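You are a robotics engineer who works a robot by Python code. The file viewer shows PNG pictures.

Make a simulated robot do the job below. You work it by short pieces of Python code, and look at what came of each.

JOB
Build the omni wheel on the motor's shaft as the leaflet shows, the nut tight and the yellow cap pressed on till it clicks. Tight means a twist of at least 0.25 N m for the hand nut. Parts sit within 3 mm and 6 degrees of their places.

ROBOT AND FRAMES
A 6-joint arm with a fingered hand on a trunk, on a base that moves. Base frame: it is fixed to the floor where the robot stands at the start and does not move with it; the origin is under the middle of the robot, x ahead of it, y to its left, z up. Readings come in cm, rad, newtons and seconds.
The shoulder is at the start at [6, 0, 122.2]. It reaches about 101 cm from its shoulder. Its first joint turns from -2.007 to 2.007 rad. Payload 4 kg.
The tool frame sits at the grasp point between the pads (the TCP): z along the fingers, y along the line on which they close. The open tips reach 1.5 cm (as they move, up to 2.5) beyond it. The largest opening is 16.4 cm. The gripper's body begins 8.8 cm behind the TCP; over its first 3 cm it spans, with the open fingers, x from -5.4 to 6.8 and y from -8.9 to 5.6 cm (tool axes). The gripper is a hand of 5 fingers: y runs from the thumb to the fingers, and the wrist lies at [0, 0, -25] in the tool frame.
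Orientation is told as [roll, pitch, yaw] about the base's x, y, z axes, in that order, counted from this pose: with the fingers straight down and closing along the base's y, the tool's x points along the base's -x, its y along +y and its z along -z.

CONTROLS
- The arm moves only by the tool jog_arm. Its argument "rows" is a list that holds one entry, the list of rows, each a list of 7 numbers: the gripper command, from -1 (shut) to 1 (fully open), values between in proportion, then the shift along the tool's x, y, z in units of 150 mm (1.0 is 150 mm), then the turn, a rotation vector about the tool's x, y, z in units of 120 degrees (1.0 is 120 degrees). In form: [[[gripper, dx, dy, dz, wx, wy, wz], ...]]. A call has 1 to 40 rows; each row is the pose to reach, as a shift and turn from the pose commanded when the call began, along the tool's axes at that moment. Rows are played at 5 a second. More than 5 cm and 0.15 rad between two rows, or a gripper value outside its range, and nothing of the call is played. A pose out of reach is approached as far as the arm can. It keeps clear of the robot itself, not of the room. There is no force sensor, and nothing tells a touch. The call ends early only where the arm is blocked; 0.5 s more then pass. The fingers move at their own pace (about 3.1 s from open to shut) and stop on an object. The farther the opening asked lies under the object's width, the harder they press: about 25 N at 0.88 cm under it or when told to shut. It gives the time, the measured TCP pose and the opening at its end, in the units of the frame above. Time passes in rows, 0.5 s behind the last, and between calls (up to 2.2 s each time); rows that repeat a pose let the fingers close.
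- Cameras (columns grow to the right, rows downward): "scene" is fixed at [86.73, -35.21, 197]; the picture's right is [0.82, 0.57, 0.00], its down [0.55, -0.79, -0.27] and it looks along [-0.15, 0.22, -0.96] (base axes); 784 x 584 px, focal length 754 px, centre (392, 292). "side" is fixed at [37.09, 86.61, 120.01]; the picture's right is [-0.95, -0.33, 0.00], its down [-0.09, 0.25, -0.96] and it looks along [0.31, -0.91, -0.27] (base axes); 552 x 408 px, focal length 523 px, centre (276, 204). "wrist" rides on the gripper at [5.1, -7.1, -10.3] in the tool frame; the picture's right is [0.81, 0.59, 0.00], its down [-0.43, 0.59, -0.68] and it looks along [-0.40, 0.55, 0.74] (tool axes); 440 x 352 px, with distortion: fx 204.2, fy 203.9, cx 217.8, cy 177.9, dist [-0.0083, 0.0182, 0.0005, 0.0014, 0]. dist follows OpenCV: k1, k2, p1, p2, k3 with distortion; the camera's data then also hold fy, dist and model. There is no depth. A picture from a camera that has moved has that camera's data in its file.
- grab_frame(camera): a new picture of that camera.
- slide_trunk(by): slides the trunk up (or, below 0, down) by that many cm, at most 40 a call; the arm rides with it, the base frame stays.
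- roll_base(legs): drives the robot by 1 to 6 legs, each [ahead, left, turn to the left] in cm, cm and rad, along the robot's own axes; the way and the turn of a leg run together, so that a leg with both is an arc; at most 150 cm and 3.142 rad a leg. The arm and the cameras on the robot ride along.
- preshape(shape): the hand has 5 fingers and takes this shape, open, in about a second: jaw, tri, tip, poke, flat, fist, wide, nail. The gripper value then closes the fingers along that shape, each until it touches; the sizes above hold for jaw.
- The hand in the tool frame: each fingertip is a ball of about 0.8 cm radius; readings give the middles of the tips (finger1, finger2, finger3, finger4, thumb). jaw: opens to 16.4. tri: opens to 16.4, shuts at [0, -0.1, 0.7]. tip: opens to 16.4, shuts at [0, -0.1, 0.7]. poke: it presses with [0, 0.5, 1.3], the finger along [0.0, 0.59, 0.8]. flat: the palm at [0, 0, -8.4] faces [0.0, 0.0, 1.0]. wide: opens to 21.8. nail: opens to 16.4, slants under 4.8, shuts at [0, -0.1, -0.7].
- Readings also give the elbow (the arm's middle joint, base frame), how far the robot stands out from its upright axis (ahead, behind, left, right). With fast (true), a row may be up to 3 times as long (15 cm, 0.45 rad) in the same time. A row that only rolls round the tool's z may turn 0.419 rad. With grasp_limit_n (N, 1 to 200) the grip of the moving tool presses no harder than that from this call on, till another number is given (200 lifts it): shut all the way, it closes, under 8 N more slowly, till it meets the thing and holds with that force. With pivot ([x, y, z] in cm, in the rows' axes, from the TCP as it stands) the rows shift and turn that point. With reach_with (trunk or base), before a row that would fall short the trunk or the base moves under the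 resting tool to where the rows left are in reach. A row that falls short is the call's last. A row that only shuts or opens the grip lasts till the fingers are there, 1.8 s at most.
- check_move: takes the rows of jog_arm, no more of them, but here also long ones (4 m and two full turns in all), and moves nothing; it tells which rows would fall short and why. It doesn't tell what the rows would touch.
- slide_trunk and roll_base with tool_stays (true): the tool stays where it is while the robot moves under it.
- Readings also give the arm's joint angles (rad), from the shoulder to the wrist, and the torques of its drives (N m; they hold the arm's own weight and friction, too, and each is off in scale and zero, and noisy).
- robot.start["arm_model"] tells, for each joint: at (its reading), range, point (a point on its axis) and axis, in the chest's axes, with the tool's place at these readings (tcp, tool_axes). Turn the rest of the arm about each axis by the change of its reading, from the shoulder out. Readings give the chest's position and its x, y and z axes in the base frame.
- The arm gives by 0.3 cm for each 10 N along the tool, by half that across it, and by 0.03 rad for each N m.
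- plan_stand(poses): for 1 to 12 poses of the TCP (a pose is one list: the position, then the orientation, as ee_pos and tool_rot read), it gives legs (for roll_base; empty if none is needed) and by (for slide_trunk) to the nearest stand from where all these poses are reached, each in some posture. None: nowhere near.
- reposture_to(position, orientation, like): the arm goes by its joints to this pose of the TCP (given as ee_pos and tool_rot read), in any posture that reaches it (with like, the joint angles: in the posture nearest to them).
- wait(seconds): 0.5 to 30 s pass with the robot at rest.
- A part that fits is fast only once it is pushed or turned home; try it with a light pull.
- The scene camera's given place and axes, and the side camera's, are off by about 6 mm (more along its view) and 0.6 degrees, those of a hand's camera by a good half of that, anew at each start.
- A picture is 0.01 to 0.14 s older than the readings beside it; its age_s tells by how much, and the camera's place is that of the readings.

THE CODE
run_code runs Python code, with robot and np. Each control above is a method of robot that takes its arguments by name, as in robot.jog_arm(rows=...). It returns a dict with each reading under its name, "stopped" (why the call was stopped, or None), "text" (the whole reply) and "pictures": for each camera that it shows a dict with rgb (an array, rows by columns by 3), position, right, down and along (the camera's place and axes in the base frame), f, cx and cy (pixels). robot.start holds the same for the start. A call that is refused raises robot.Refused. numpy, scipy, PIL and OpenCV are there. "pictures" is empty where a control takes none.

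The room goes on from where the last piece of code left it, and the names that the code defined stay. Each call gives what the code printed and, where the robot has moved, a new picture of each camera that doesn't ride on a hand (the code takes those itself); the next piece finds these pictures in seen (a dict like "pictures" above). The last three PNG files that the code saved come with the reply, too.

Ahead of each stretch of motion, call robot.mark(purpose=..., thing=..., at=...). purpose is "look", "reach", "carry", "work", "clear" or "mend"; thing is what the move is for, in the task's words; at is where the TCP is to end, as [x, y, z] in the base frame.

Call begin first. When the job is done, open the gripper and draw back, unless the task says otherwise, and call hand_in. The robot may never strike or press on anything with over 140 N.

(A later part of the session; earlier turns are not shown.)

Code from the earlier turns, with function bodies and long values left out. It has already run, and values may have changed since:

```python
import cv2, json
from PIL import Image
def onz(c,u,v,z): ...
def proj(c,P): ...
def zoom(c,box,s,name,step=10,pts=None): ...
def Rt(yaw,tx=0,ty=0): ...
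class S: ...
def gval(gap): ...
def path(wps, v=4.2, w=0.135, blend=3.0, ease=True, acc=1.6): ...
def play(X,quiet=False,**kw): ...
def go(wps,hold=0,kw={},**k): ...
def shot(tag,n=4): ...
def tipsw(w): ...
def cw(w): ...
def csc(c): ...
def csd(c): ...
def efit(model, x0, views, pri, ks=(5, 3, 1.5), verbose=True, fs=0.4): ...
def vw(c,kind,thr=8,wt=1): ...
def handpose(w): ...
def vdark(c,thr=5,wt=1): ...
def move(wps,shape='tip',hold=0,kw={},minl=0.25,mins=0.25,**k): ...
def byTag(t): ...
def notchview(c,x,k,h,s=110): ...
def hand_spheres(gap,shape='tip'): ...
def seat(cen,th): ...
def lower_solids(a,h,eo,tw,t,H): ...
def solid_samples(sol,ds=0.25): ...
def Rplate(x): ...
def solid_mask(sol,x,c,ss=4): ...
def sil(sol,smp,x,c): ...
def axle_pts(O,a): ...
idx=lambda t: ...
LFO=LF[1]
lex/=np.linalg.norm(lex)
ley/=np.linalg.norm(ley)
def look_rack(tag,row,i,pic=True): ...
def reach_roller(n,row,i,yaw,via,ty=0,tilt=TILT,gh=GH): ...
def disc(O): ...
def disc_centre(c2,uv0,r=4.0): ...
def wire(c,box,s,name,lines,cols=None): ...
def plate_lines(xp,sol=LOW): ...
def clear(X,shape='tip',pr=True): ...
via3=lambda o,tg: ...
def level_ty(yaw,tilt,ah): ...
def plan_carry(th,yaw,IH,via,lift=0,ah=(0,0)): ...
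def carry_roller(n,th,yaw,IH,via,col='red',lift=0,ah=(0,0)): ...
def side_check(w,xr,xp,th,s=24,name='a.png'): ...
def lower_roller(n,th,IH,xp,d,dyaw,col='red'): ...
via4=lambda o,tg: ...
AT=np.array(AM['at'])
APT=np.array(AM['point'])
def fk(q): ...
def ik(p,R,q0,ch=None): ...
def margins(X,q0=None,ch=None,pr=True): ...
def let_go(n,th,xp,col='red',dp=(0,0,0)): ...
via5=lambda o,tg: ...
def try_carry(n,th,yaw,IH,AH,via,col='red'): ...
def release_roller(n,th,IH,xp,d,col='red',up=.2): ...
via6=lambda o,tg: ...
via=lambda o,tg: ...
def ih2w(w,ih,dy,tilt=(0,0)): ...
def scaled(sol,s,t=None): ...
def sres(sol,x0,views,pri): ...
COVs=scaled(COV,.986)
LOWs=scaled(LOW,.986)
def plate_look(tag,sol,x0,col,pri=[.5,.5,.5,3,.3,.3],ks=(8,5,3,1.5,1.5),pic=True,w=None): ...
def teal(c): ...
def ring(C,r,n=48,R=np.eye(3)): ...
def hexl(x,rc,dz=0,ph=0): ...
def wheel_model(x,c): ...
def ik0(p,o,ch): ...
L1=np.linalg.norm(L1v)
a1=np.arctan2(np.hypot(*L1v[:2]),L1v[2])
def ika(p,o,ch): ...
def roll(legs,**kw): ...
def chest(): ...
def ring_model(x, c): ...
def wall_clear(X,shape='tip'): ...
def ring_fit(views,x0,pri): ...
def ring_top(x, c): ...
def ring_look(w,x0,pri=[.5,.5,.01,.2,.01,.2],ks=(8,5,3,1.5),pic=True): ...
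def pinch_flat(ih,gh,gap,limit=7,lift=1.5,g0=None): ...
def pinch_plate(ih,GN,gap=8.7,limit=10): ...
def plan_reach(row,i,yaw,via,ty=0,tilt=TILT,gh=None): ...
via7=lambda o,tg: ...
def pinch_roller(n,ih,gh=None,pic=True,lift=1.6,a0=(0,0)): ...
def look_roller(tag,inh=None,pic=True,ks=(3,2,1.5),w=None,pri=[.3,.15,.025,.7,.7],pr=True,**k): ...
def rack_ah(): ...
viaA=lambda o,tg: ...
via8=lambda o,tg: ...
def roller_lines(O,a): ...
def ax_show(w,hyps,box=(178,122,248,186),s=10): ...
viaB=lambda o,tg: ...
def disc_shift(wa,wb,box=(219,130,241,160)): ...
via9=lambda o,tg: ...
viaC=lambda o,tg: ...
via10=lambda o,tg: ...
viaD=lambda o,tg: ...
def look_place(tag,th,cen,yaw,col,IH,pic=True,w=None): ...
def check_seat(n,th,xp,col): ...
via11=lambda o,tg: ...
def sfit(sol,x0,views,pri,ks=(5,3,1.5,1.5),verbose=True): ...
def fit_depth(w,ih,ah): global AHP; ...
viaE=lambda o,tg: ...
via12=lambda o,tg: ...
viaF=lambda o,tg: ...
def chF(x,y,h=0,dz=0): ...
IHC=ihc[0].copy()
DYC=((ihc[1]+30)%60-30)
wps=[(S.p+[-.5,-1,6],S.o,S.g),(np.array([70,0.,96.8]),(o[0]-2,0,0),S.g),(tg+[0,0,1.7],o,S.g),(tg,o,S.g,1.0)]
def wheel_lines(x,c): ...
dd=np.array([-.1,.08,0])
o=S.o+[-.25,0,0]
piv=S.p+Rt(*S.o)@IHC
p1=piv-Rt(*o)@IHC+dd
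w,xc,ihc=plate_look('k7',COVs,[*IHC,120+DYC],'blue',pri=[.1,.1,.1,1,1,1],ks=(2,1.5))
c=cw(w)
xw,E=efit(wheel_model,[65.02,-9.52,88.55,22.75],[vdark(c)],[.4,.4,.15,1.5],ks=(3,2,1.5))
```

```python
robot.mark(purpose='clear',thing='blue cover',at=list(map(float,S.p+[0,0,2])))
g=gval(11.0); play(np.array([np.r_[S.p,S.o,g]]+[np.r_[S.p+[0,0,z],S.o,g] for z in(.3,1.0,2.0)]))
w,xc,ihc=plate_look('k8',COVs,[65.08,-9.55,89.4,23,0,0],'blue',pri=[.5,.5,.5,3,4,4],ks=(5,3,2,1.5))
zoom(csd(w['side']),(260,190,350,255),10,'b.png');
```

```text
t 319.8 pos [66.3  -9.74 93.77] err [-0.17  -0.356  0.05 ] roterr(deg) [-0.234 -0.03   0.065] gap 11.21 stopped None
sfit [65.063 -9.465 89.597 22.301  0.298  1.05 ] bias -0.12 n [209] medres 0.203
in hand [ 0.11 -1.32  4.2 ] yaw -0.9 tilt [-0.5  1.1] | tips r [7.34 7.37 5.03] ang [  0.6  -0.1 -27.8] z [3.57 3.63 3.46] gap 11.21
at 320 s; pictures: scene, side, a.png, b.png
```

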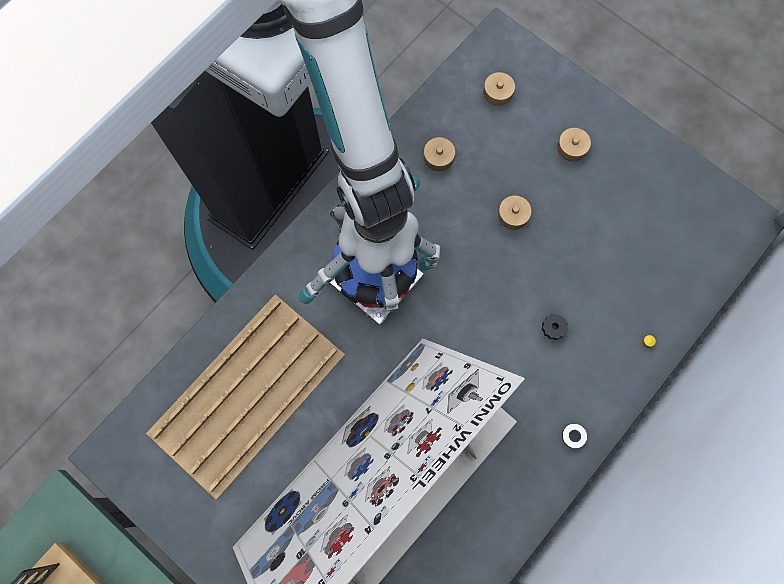

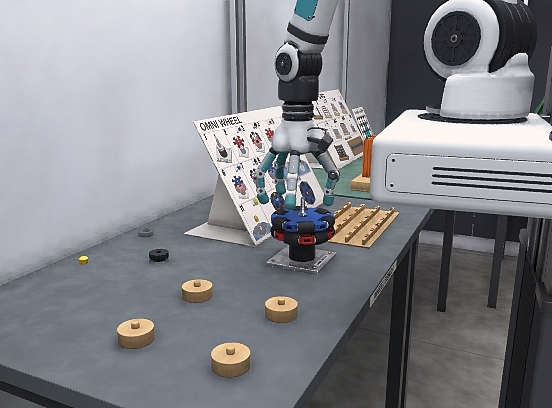

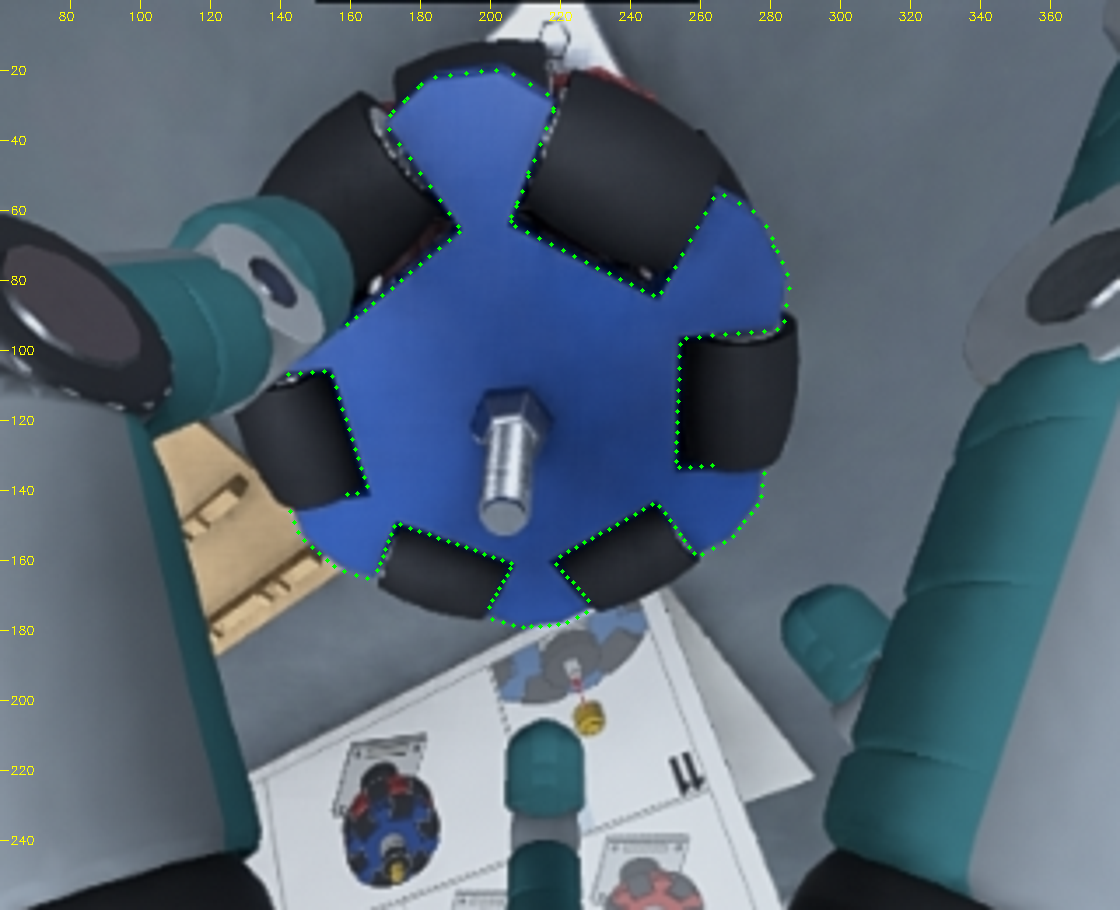

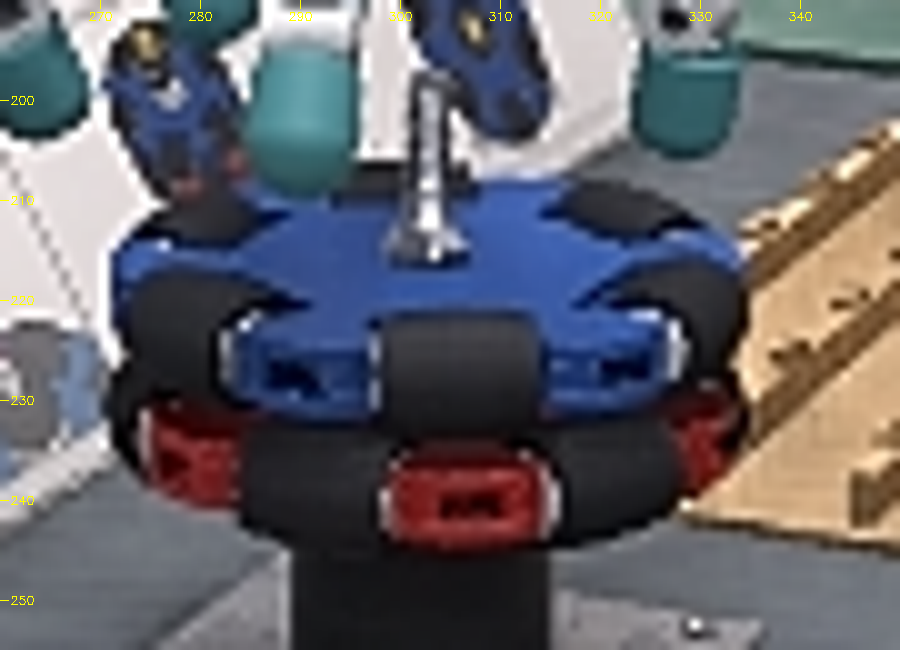

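```python
for t,col,x0 in (('c10','red',[65.1,-9.55,86.95,-5.8,0,0]),('w1h','red',[65.1,-9.55,86.95,-5.8,0,0]),('b7','blue',[65.1,-9.55,88.5,24.2,0,0]),('k8','blue',[65.08,-9.5,89.5,22.5,0,0])):
    v=byTag(t); sol=LOWs if t=='b7' else COVs; print(t)
    sfit(sol,x0,[vw(cw(v),col)],[.5,.5,.5,3,4,4],ks=(4,2,1.5,1.5))
c2=csd(w['side']); L=[]
pl=COVs[0][0]
def outline(x,dz=0): return np.r_[np.c_[pl,np.full(len(pl),dz)],np.c_[pl[:1],[dz]]]@Rplate(x).T+x[:3]
A=wire(c2,(268,202,338,248),15,'c.png',[]); 
xs0=np.array([65.018,-9.547,88.27+.85,22.6,0,0]); B=wire(c2,(268,202,338,248),15,'c.png',[outline(xs0)])
Image.fromarray(np.vstack([A,B])).save('c.png')
v=byTag('w1h'); c3=csd(v['side']); xs1=np.array([65.018,-9.547,85.86+.85,-5.8,0,0]); A=wire(c3,(268,212,338,258),15,'b.png',[outline(xs1)])
```

```text
c10
sfit [65.101 -9.553 87.181 -5.715 -0.218  0.891] bias -0.25 n [212] medres 0.253
w1h
sfit [65.05  -9.536 87.288 -5.669 -0.01   0.562] bias -0.32 n [207] medres 0.284
b7
sfit [65.044 -9.574 88.397 24.282 -0.176  0.244] bias 0.19 n [261] medres 0.181
k8
sfit [65.062 -9.465 89.598 22.3    0.297  1.052] bias -0.12 n [209] medres 0.203
at 320 s; pictures: c.png, b.png
```

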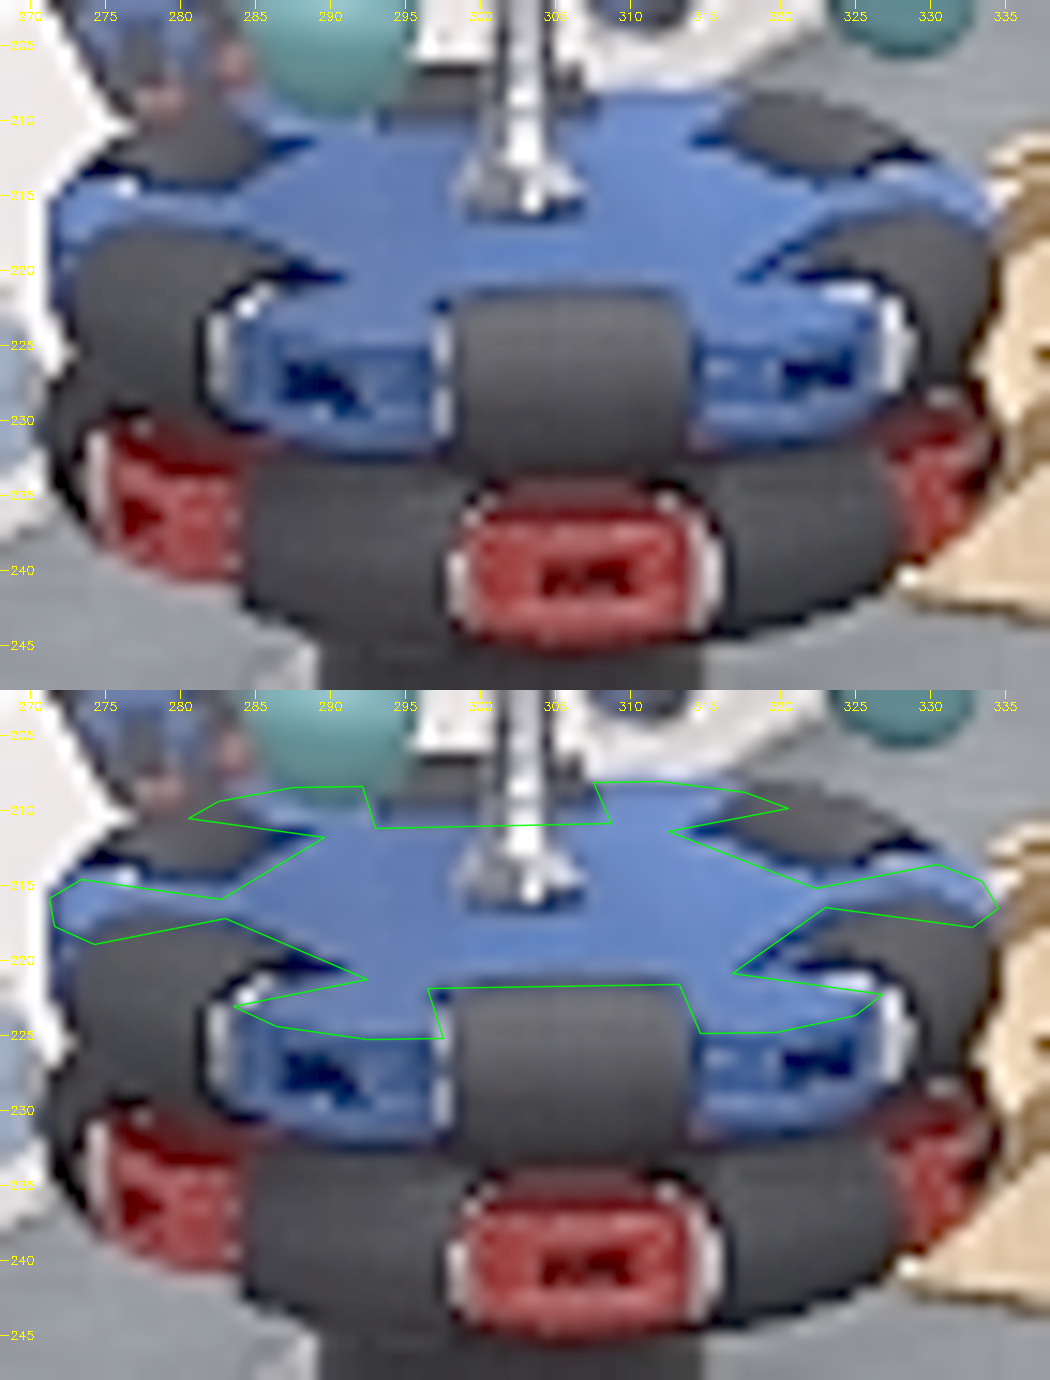

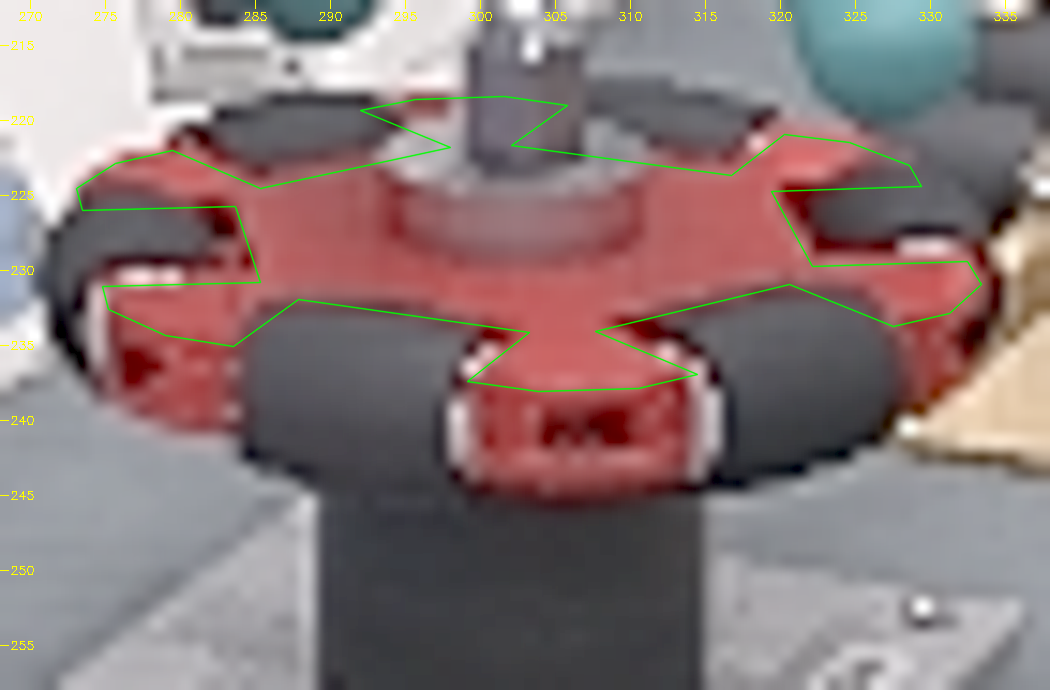

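```python
print(LFO,lex,ley)
c3=csc(w['scene']); xr2,E=efit(ring_top,[104.04,-13.05,80.75,1.8,.8,.95],[vw(c3,'bright',6)],[.5,.5,.01,.2,.01,.2],ks=(3,2,1.5))
for tx in (0,-3,-5,-7):
    o=np.array([-96.3,tx,0]); tg=np.array([104.04,-13.05,80.9])-Rt(*o)@np.array([0,-.12,.83])
    print(tx,tg,[round(wall_clear(np.r_[tg,o,gval(g)]),2) for g in (3.4,4.6,5.2)])
zoom(c3,(440,330,700,560),4,'a.png',20); zoom(csd(w['side']),(60,100,300,290),4.5,'b.png',20);
```

```text
[ 76.872 -13.56   80.224] [-0.138 -0.99   0.   ] [ 0.497 -0.069  0.865]
fit [104.21  -13.2    80.75    1.815   0.8     0.929] n [96] medres 0.076
0 [104.159 -13.063  81.73 ] [np.float64(0.24), np.float64(-0.25), np.float64(-0.49)]
-3 [104.116 -13.058  81.735] [np.float64(0.49), np.float64(0.01), np.float64(-0.24)]
-5 [104.087 -13.055  81.737] [np.float64(0.67), np.float64(0.18), np.float64(-0.06)]
-7 [104.058 -13.052  81.738] [np.float64(0.85), np.float64(0.37), np.float64(0.13)]
at 320 s; pictures: a.png, b.png
```

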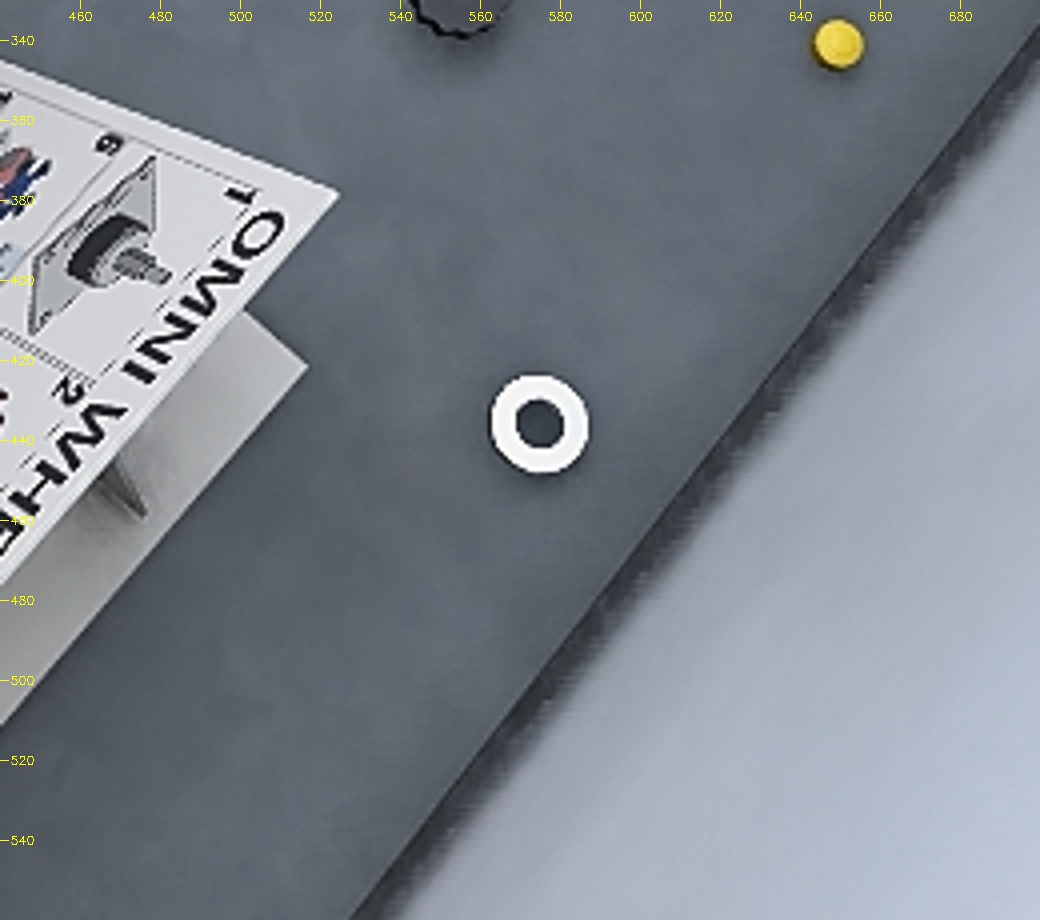

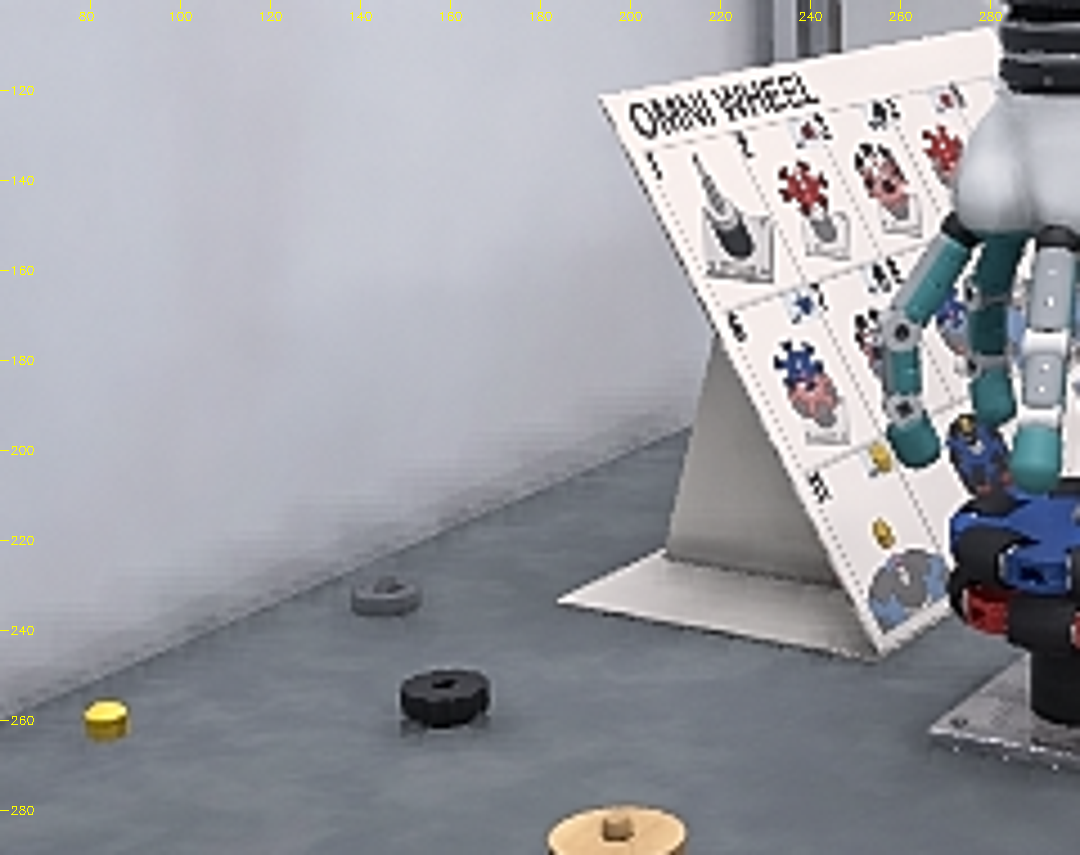

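```python
a=zoom(c3,(700,150,784,300),7,None,10); a=(255*(a/255.)**.7).astype(np.uint8)
for z,col in ((0,(255,0,0)),(79.9,(0,255,0))):
    for off in (0,3):
        yy=np.linspace(-20,120,60); P=(proj(c3,np.c_[111.47+off+.11*yy,yy,0*yy+z])-[700,150])*7
        for p_ in P: cv2.circle(a,tuple(p_.round().astype(int)),2 if off==0 else 1,col,-1)
Image.fromarray(a).save('a.png')
zoom(cw(byTag('w1c')),(0,0,440,352),2.5,'b.png',20); v=byTag('w1c'); zoom(csd(v['side']),(0,40,260,300),4,'c.png',20);
```

```text
at 320 s; pictures: a.png, b.png, c.png
```

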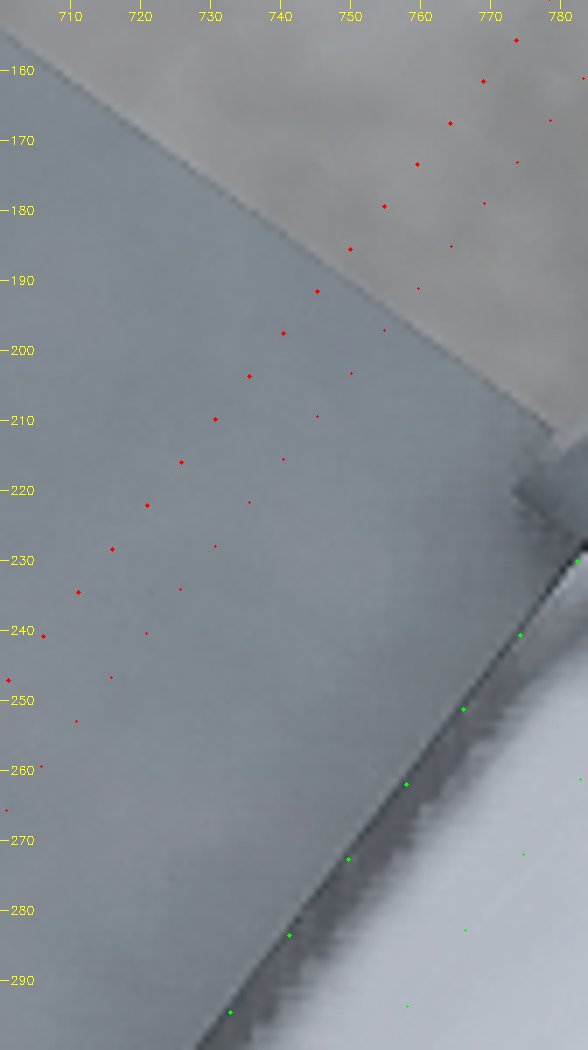

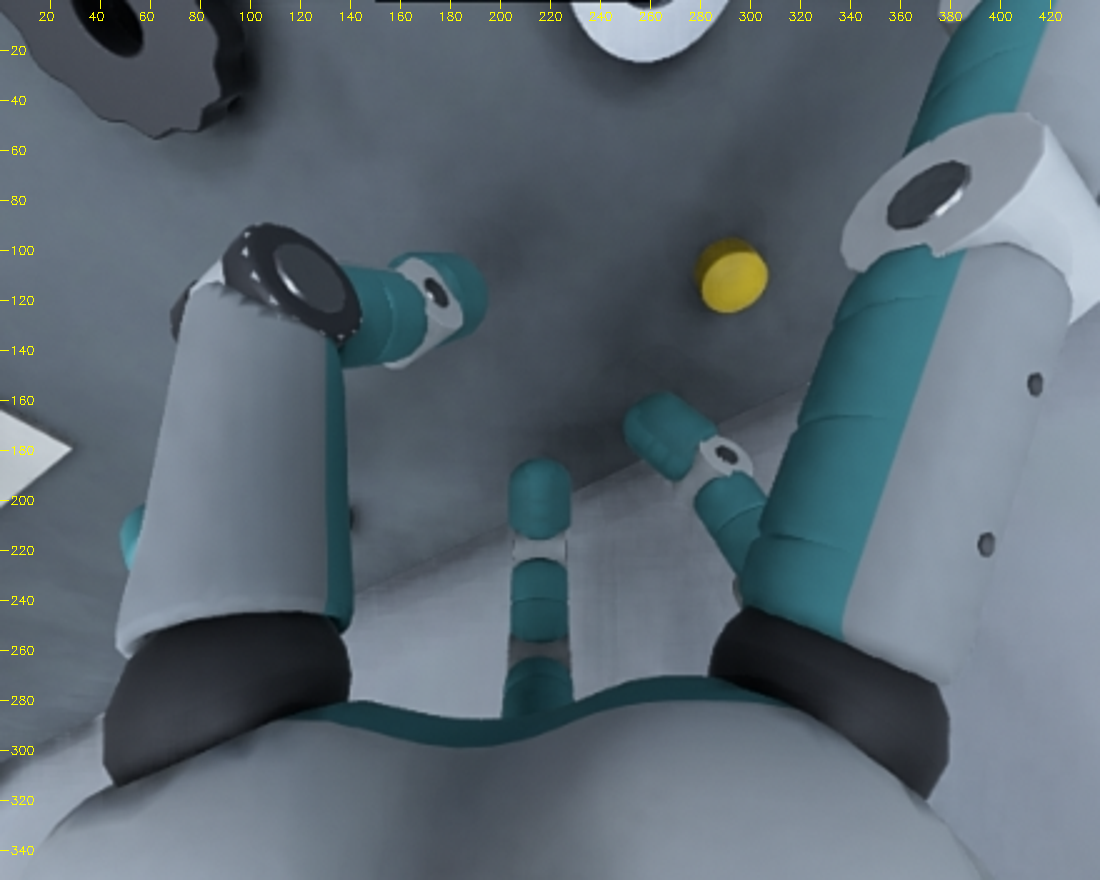

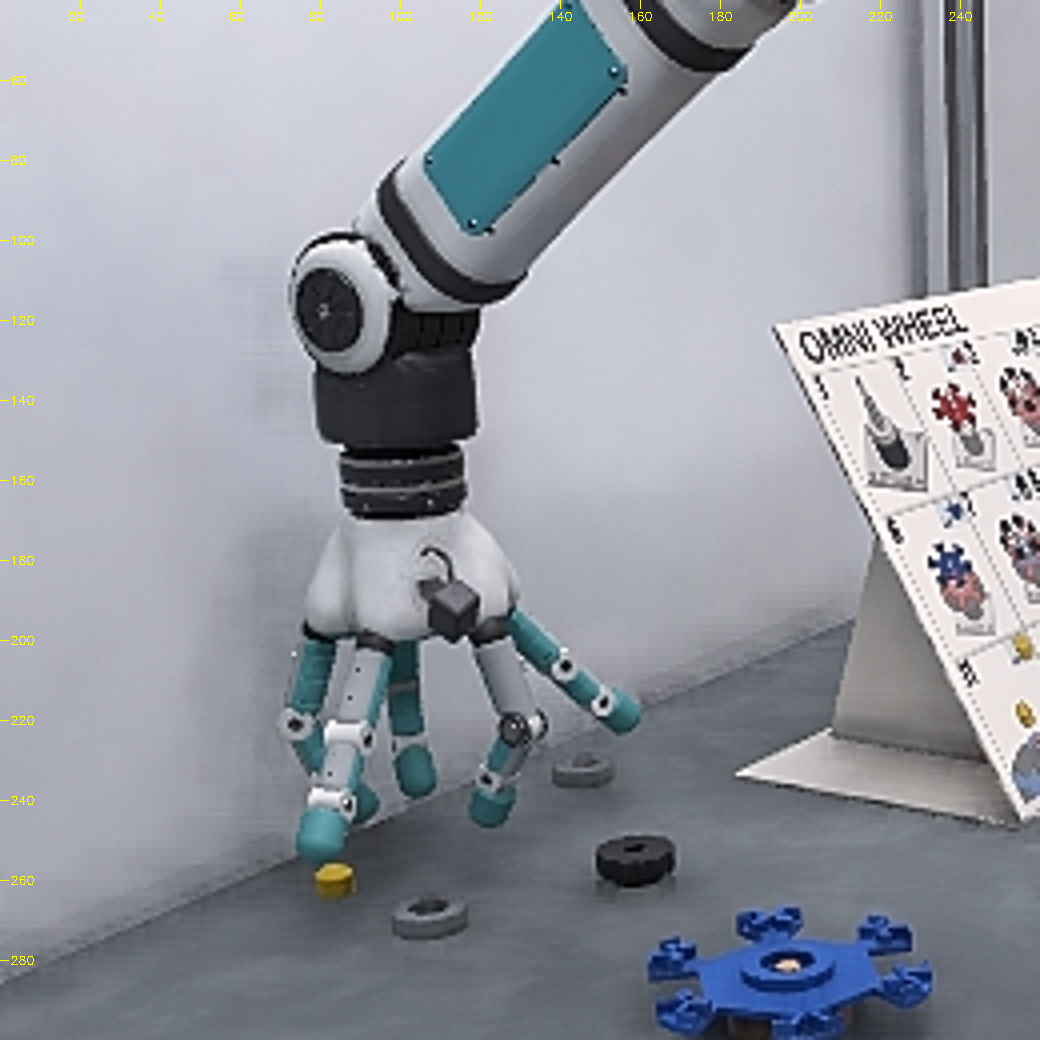

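```python
def elbow_of(q,ch=None):
    ch=ch or chest(); az=-q[0]; t1=q[1]-AT[1]+a1
    return ch[0]+ch[1]@(APT[1]+L1*np.array([np.sin(t1)*np.cos(az),np.sin(t1)*np.sin(az),np.cos(t1)]))
print(elbow_of(S.r['joint angles']),S.r['elbow'])
def arm_clear(X,Q):
    out=[]
    for x,q in zip(X,Q):
        wr=x[:3]-25*Rt(*x[3:6])[:,2]; el=elbow_of(q); P=wr+np.outer(np.linspace(0,1,41),el-wr)
        d=P-LFO; a=np.clip(d@lex,0,42.1); b=np.clip(d@ley,-.5,30.2); out.append(np.linalg.norm(d-np.outer(a,lex)-np.outer(b,ley),axis=1).min()-5.0)
    return np.array(out)
GR=np.array([0,-.12,.83]); o=np.array([-96.3,-4,0]); R=Rt(*o); tg=np.array([104.1,-13.1,80.9])-R@GR; g=gval(4.7)
wps=[(S.p+[.5,.5,3.2],S.o,gval(9.5)),(np.array([79,-1,97.5]),(-96.5,-1,0),gval(6)),(np.array([99,-1.5,93.]),(-96.3,-3,0),g),(tg+[-1.2,2,6.5],o,g),(tg-R[:,2]*2.3+[-.15,0,0],o,g,1.5)]
X=path(wps,blend=2.5); clear(X); Q,m,e=margins(X); ac=arm_clear(X,Q)
for x,a_ in zip(X,ac): print(x[:7].round(1),'arm %.1f wall %.1f'%(a_,wall_clear(x)),np.round(clear(x[None],pr=False),1))
Y=np.r_[tg,o,g][None]; Qf,_,_=margins(Y,q0=Q[-1]); print(arm_clear(Y,Qf),wall_clear(Y),clear(Y))
print(onz(c3,516.5,421.5,80.1),onz(c3,476,459,80.1))
```

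```text
[ 49.042  -0.078 154.362] [49.17, -0.35, 153.98]
rows 17 clear: leaflet 1.7 shaft 3.2 table 2.0 wheel 2.5 (row 0; inner rows 5.1)
joint margins [1.46 0.57 9.   0.16 2.84 0.56 2.63] max step [0.09 0.1  0.   0.16 0.   0.05 0.09] ik err 0.00 end [ 0.29  1.24  0.    0.98  0.02  0.86 -0.19]
[ 66.6  -9.3  94.4 -96.9   0.    0.    0.3] arm 24.1 wall 9.0 [10.4  3.6 12.6]
[ 66.8  -9.   95.8 -96.9  -0.    0.    0.2] arm 24.7 wall 9.0 [11.2  3.5 14. ]
[ 68.6  -7.8  97.  -96.8  -0.1   0.    0.1] arm 24.2 wall 9.0 [10.9  3.2 15.2]
[ 71.9  -5.6  97.2 -96.7  -0.4   0.   -0. ] arm 22.5 wall 9.0 [ 9.3  4.5 15.4]
[ 75.3  -3.4  97.3 -96.6  -0.7   0.   -0.1] arm 21.3 wall 9.0 [ 8.6  7.4 15.5]
[ 78.9  -1.4  97.4 -96.5  -1.    0.   -0.3] arm 20.3 wall 9.0 [ 8.9  9.2 15.5]
[ 82.9  -1.1  96.6 -96.5  -1.4   0.   -0.3] arm 18.2 wall 9.0 [ 7.1 12.4 14.8]
[ 86.8  -1.2  95.7 -96.4  -1.8   0.   -0.3] arm 16.3 wall 9.0 [ 3.6 15.9 13.9]
[ 90.8  -1.3  94.8 -96.4  -2.2   0.   -0.4] arm 14.9 wall 9.0 [ 1.7 19.6 12.9]
[ 94.8  -1.4  94.  -96.3  -2.6   0.   -0.4] arm 14.2 wall 9.0 [ 3.8 23.5 12. ]
[ 98.6  -2.   92.9 -96.3  -3.    0.   -0.4] arm 13.8 wall 6.7 [ 7.2 27.  10.9]
[100.5  -5.1  91.2 -96.3  -3.4   0.   -0.4] arm 11.2 wall 4.5 [ 7.6 28.   9.2]
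[101.9  -8.5  89.5 -96.3  -3.7   0.   -0.4] arm 8.7 wall 2.7 [ 6.4 28.3  7.5]
[102.9 -11.1  87.8 -96.3  -4.    0.   -0.4] arm 6.9 wall 1.4 [ 5.3 28.4  5.8]
[103.4 -12.   86.2 -96.3  -4.    0.   -0.4] arm 5.6 wall 0.9 [ 4.7 28.5  4.2]
[103.7 -12.7  84.9 -96.3  -4.    0.   -0.4] arm 4.6 wall 0.5 [ 4.4 28.5  2.9]
[103.9 -13.1  84.  -96.3  -4.    0.   -0.4] arm 3.9 wall 0.3 [ 4.3 28.6  2. ]
joint margins [1.66 1.41 9.   0.89 2.84 0.56 2.81] max step  ik err 0.00 end [ 0.29  1.3   0.    0.92  0.02  0.85 -0.19]
rows 1 clear: leaflet 4.5 shaft 28.8 table -0.3 wheel 22.8 (row 0; inner rows 9.0)
[2.676] -0.011079188423775532 (np.float64(4.480018794974004), np.float64(28.849064601327104), np.float64(-0.2722403385731269))
[ 95.815 -16.244  80.1  ] [ 93.739 -24.459  80.1  ]
at 320 s; pictures: none, as the robot has not moved
```

```python
GR=np.array([0,-.12,.8]); o=np.array([-96.3,-3.5,0]); R=Rt(*o); tg=np.array([104.1,-13.1,80.9])-R@GR
wps=[(S.p+[.5,.8,3.2],S.o,gval(9.5)),(np.array([79,1,97.5]),(-96.5,-1,0),gval(5.5)),(np.array([99,.5,93.]),(-96.3,-3,0),g),(tg+[-1.4,2,6.5],o,g),(tg-R[:,2]*2.3+[-.25,.25,0],o,g,1.5)]
robot.mark(purpose='reach',thing='second ring',at=list(map(float,tg)))
move(wps,blend=2.5)
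w=shot('v1'); xr,ihr=ring_look(w,[104.1,-13.1,80.9,1.8,.8,.95]); zoom(cw(w),(0,0,440,352),2.5,'c.png',20);
```

```text
rows 18 clear: leaflet 4.0 shaft 3.4 table 2.0 wheel 2.5 (row 0; inner rows 5.1)
t 324.6 pos [103.59 -13.28  83.91] err [-0.191 -0.438 -0.092] roterr(deg) [-0.113  0.018 -0.301] gap 4.72 stopped None
fit [104.086 -12.972  80.9     1.785   0.8     0.944] n [96] medres 0.049
ring in hand [0.345 0.241 3.097] tips [[1.74, 2.62, 0.57], [-1.88, 2.42, 0.59], [0.07, -3.1, 0.72]] gap 4.72
at 325 s; pictures: scene, side, a.png, b.png, c.png
```

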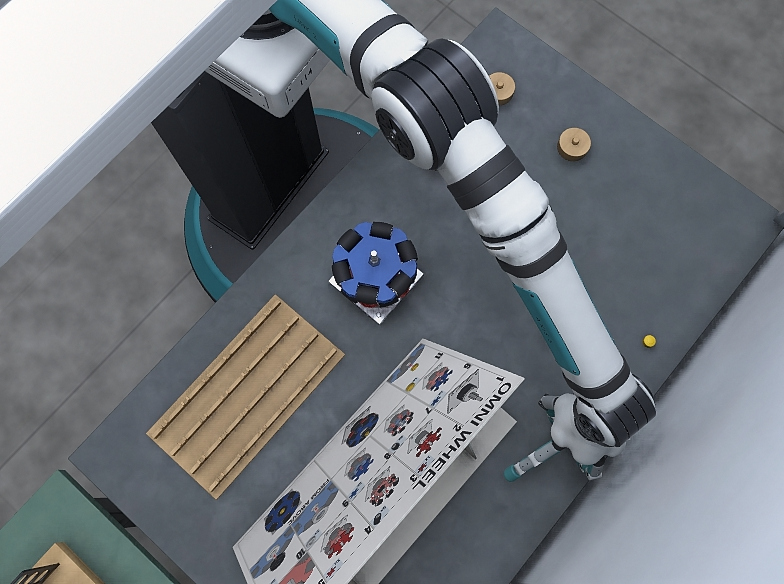

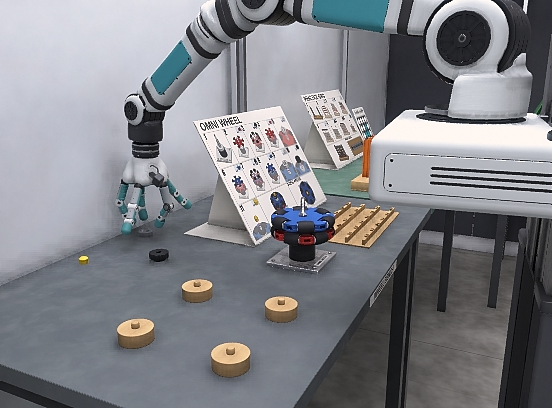

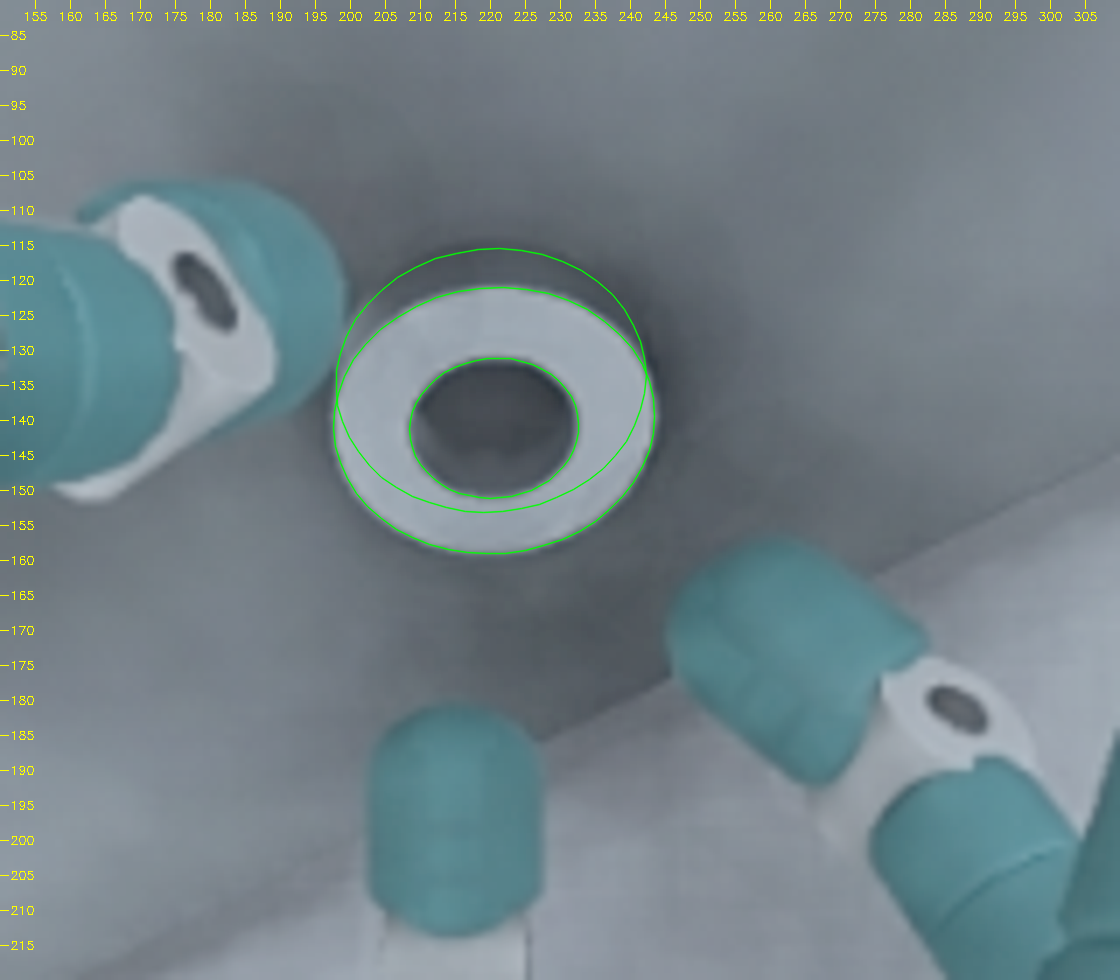

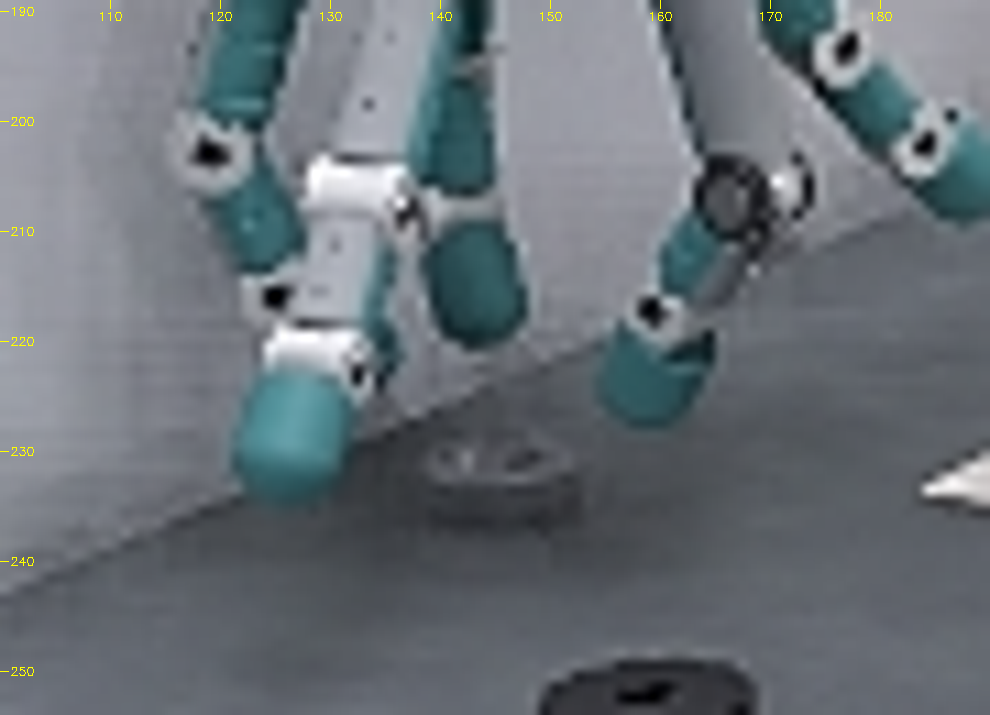

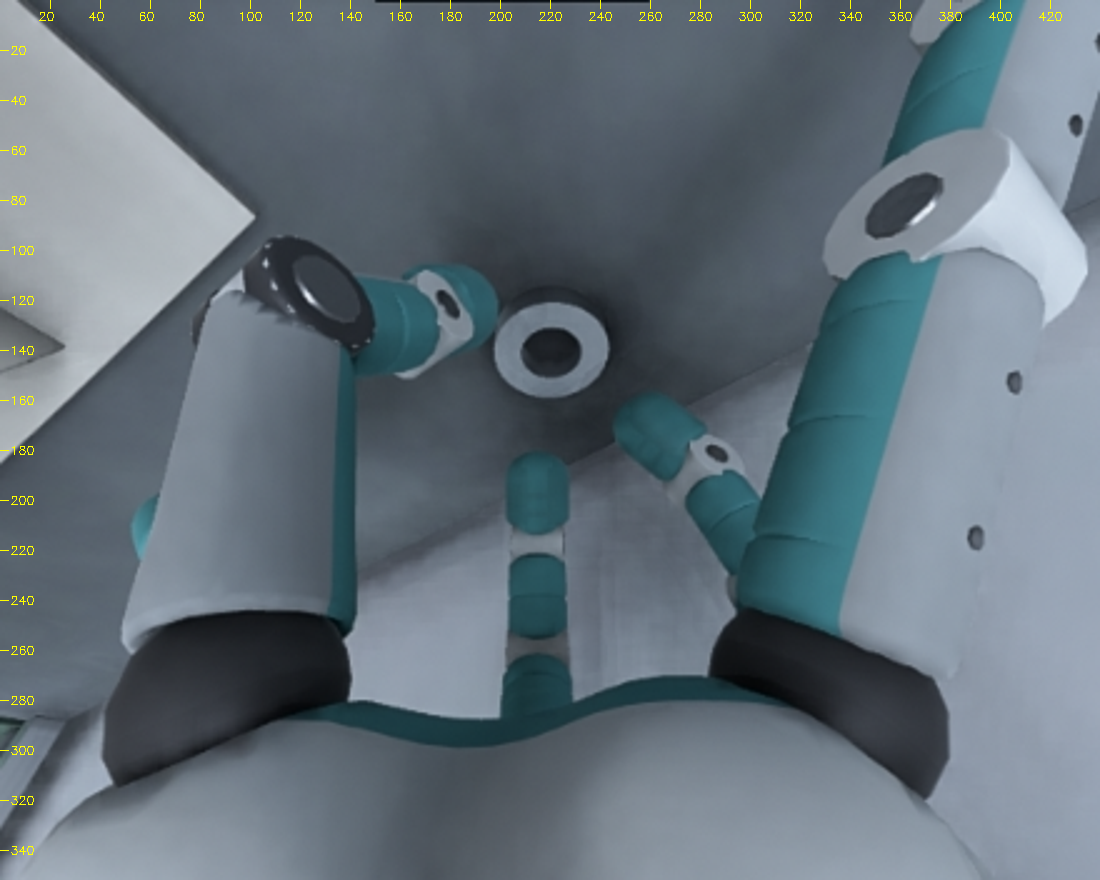

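```python
c=cw(w); E_=np.array([onz(c,*uv,79.9) for uv in((228,185.5),(245,177),(276,162.5),(308,145.7))]); print(E_,E_[:,0]-.11*E_[:,1])
ring_look(byTag('w1d'),[99,8.2,80.9,1.8,.8,.95],pic=False)
if (E_[:,0]-.11*E_[:,1]).mean()>111.2:
    pinch_flat(ihr+[0,-.03,.03],GR,2.4)
    w=shot('v2'); p,R=handpose(w); xr,ihr=ring_look(w,[*(p+R@GR),1.79,.8,.945],pri=[.4,.4,.4,.005,.01,.005],ks=(5,3,1.5))
```

```text
[[109.265 -16.531  79.9  ]
 [109.502 -14.513  79.9  ]
 [109.999 -11.269  79.9  ]
 [110.26   -8.223  79.9  ]] [111.083 111.098 111.239 111.165]
fit [98.934  8.276 80.9    1.79   0.8    0.944] n [96] medres 0.064
ring in hand [ 0.026 -0.145  2.956] tips [[2.08, 2.83, 0.7], [-1.99, 2.82, 0.71], [-0.03, -3.45, 0.67]] gap 4.72
at 325 s; pictures: none, as the robot has not moved
```

```python
o=np.array([-96.3,-4.5,0]); R=Rt(*o); p,R_=handpose(w); off=S.p-p
tg=np.r_[xr[:2],80.87]-R@np.array([0,-.02,.8])+off; g=gval(4.35); print(tg,S.p)
X=path([(tg-R[:,2]*1.3,o,g,.9),(tg,o,g,.6)],blend=.3); X[:,6]=g
X=np.vstack([X,X[-1]]+[np.r_[X[-1,:6],gval(2.4)]]*3)
play(X,grasp_limit_n=7); print(S.r['fingertips'],S.r['joint torques'])
if 3.2<S.r['finger_gap']<3.8:
    robot.mark(purpose='carry',thing='second ring',at=[65.1,-9.55,91.2])
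    play(np.array([np.r_[S.p+[-.15*z,0,z],S.o,S.g] for z in(.2,.7,1.5)])); print(S.r['fingertips'])
w=shot('v2'); p,R=handpose(w); xr,ihr=ring_look(w,[*(p+R@GR),1.79,.8,.945],pri=[.4,.4,.4,.005,.01,.005],ks=(5,3,1.5))
```

```text
[104.201 -12.551  81.693] [103.781 -12.842  84.002]
t 327.5 pos [104.05 -13.08  81.76] err [-0.151 -0.529  0.067] roterr(deg) [-0.179  0.455 -0.302] gap 3.37 stopped None
[[9.84, -3.14, -0.02], [1.35, 2.02, 0.59], [-1.37, 1.86, 0.6], [-9.87, -3.15, -0.11], [-0.06, -2.35, 0.6]] [-0.78, -27.62, 1.85, -7.99, 0.16, -0.21, -0.03]
t 328.6 pos [103.78 -13.06  83.12] err [-0.196 -0.509 -0.073] roterr(deg) [-0.135  0.335 -0.301] gap 3.0 stopped None
[[8.99, -2.92, 0.54], [0.97, 1.32, 0.43], [-1.06, 1.35, 0.42], [-9.61, -3.16, 0.21], [-0.04, -1.73, 0.32]]
fit [103.723 -12.994  81.803   1.79    0.8     0.945] n [24] medres 0.422
ring in hand [-0.003 -0.129  1.368] tips [[0.97, 1.32, 0.43], [-1.06, 1.35, 0.42], [-0.04, -1.73, 0.32]] gap 3.0
at 329 s; pictures: scene, side, a.png, b.png
```

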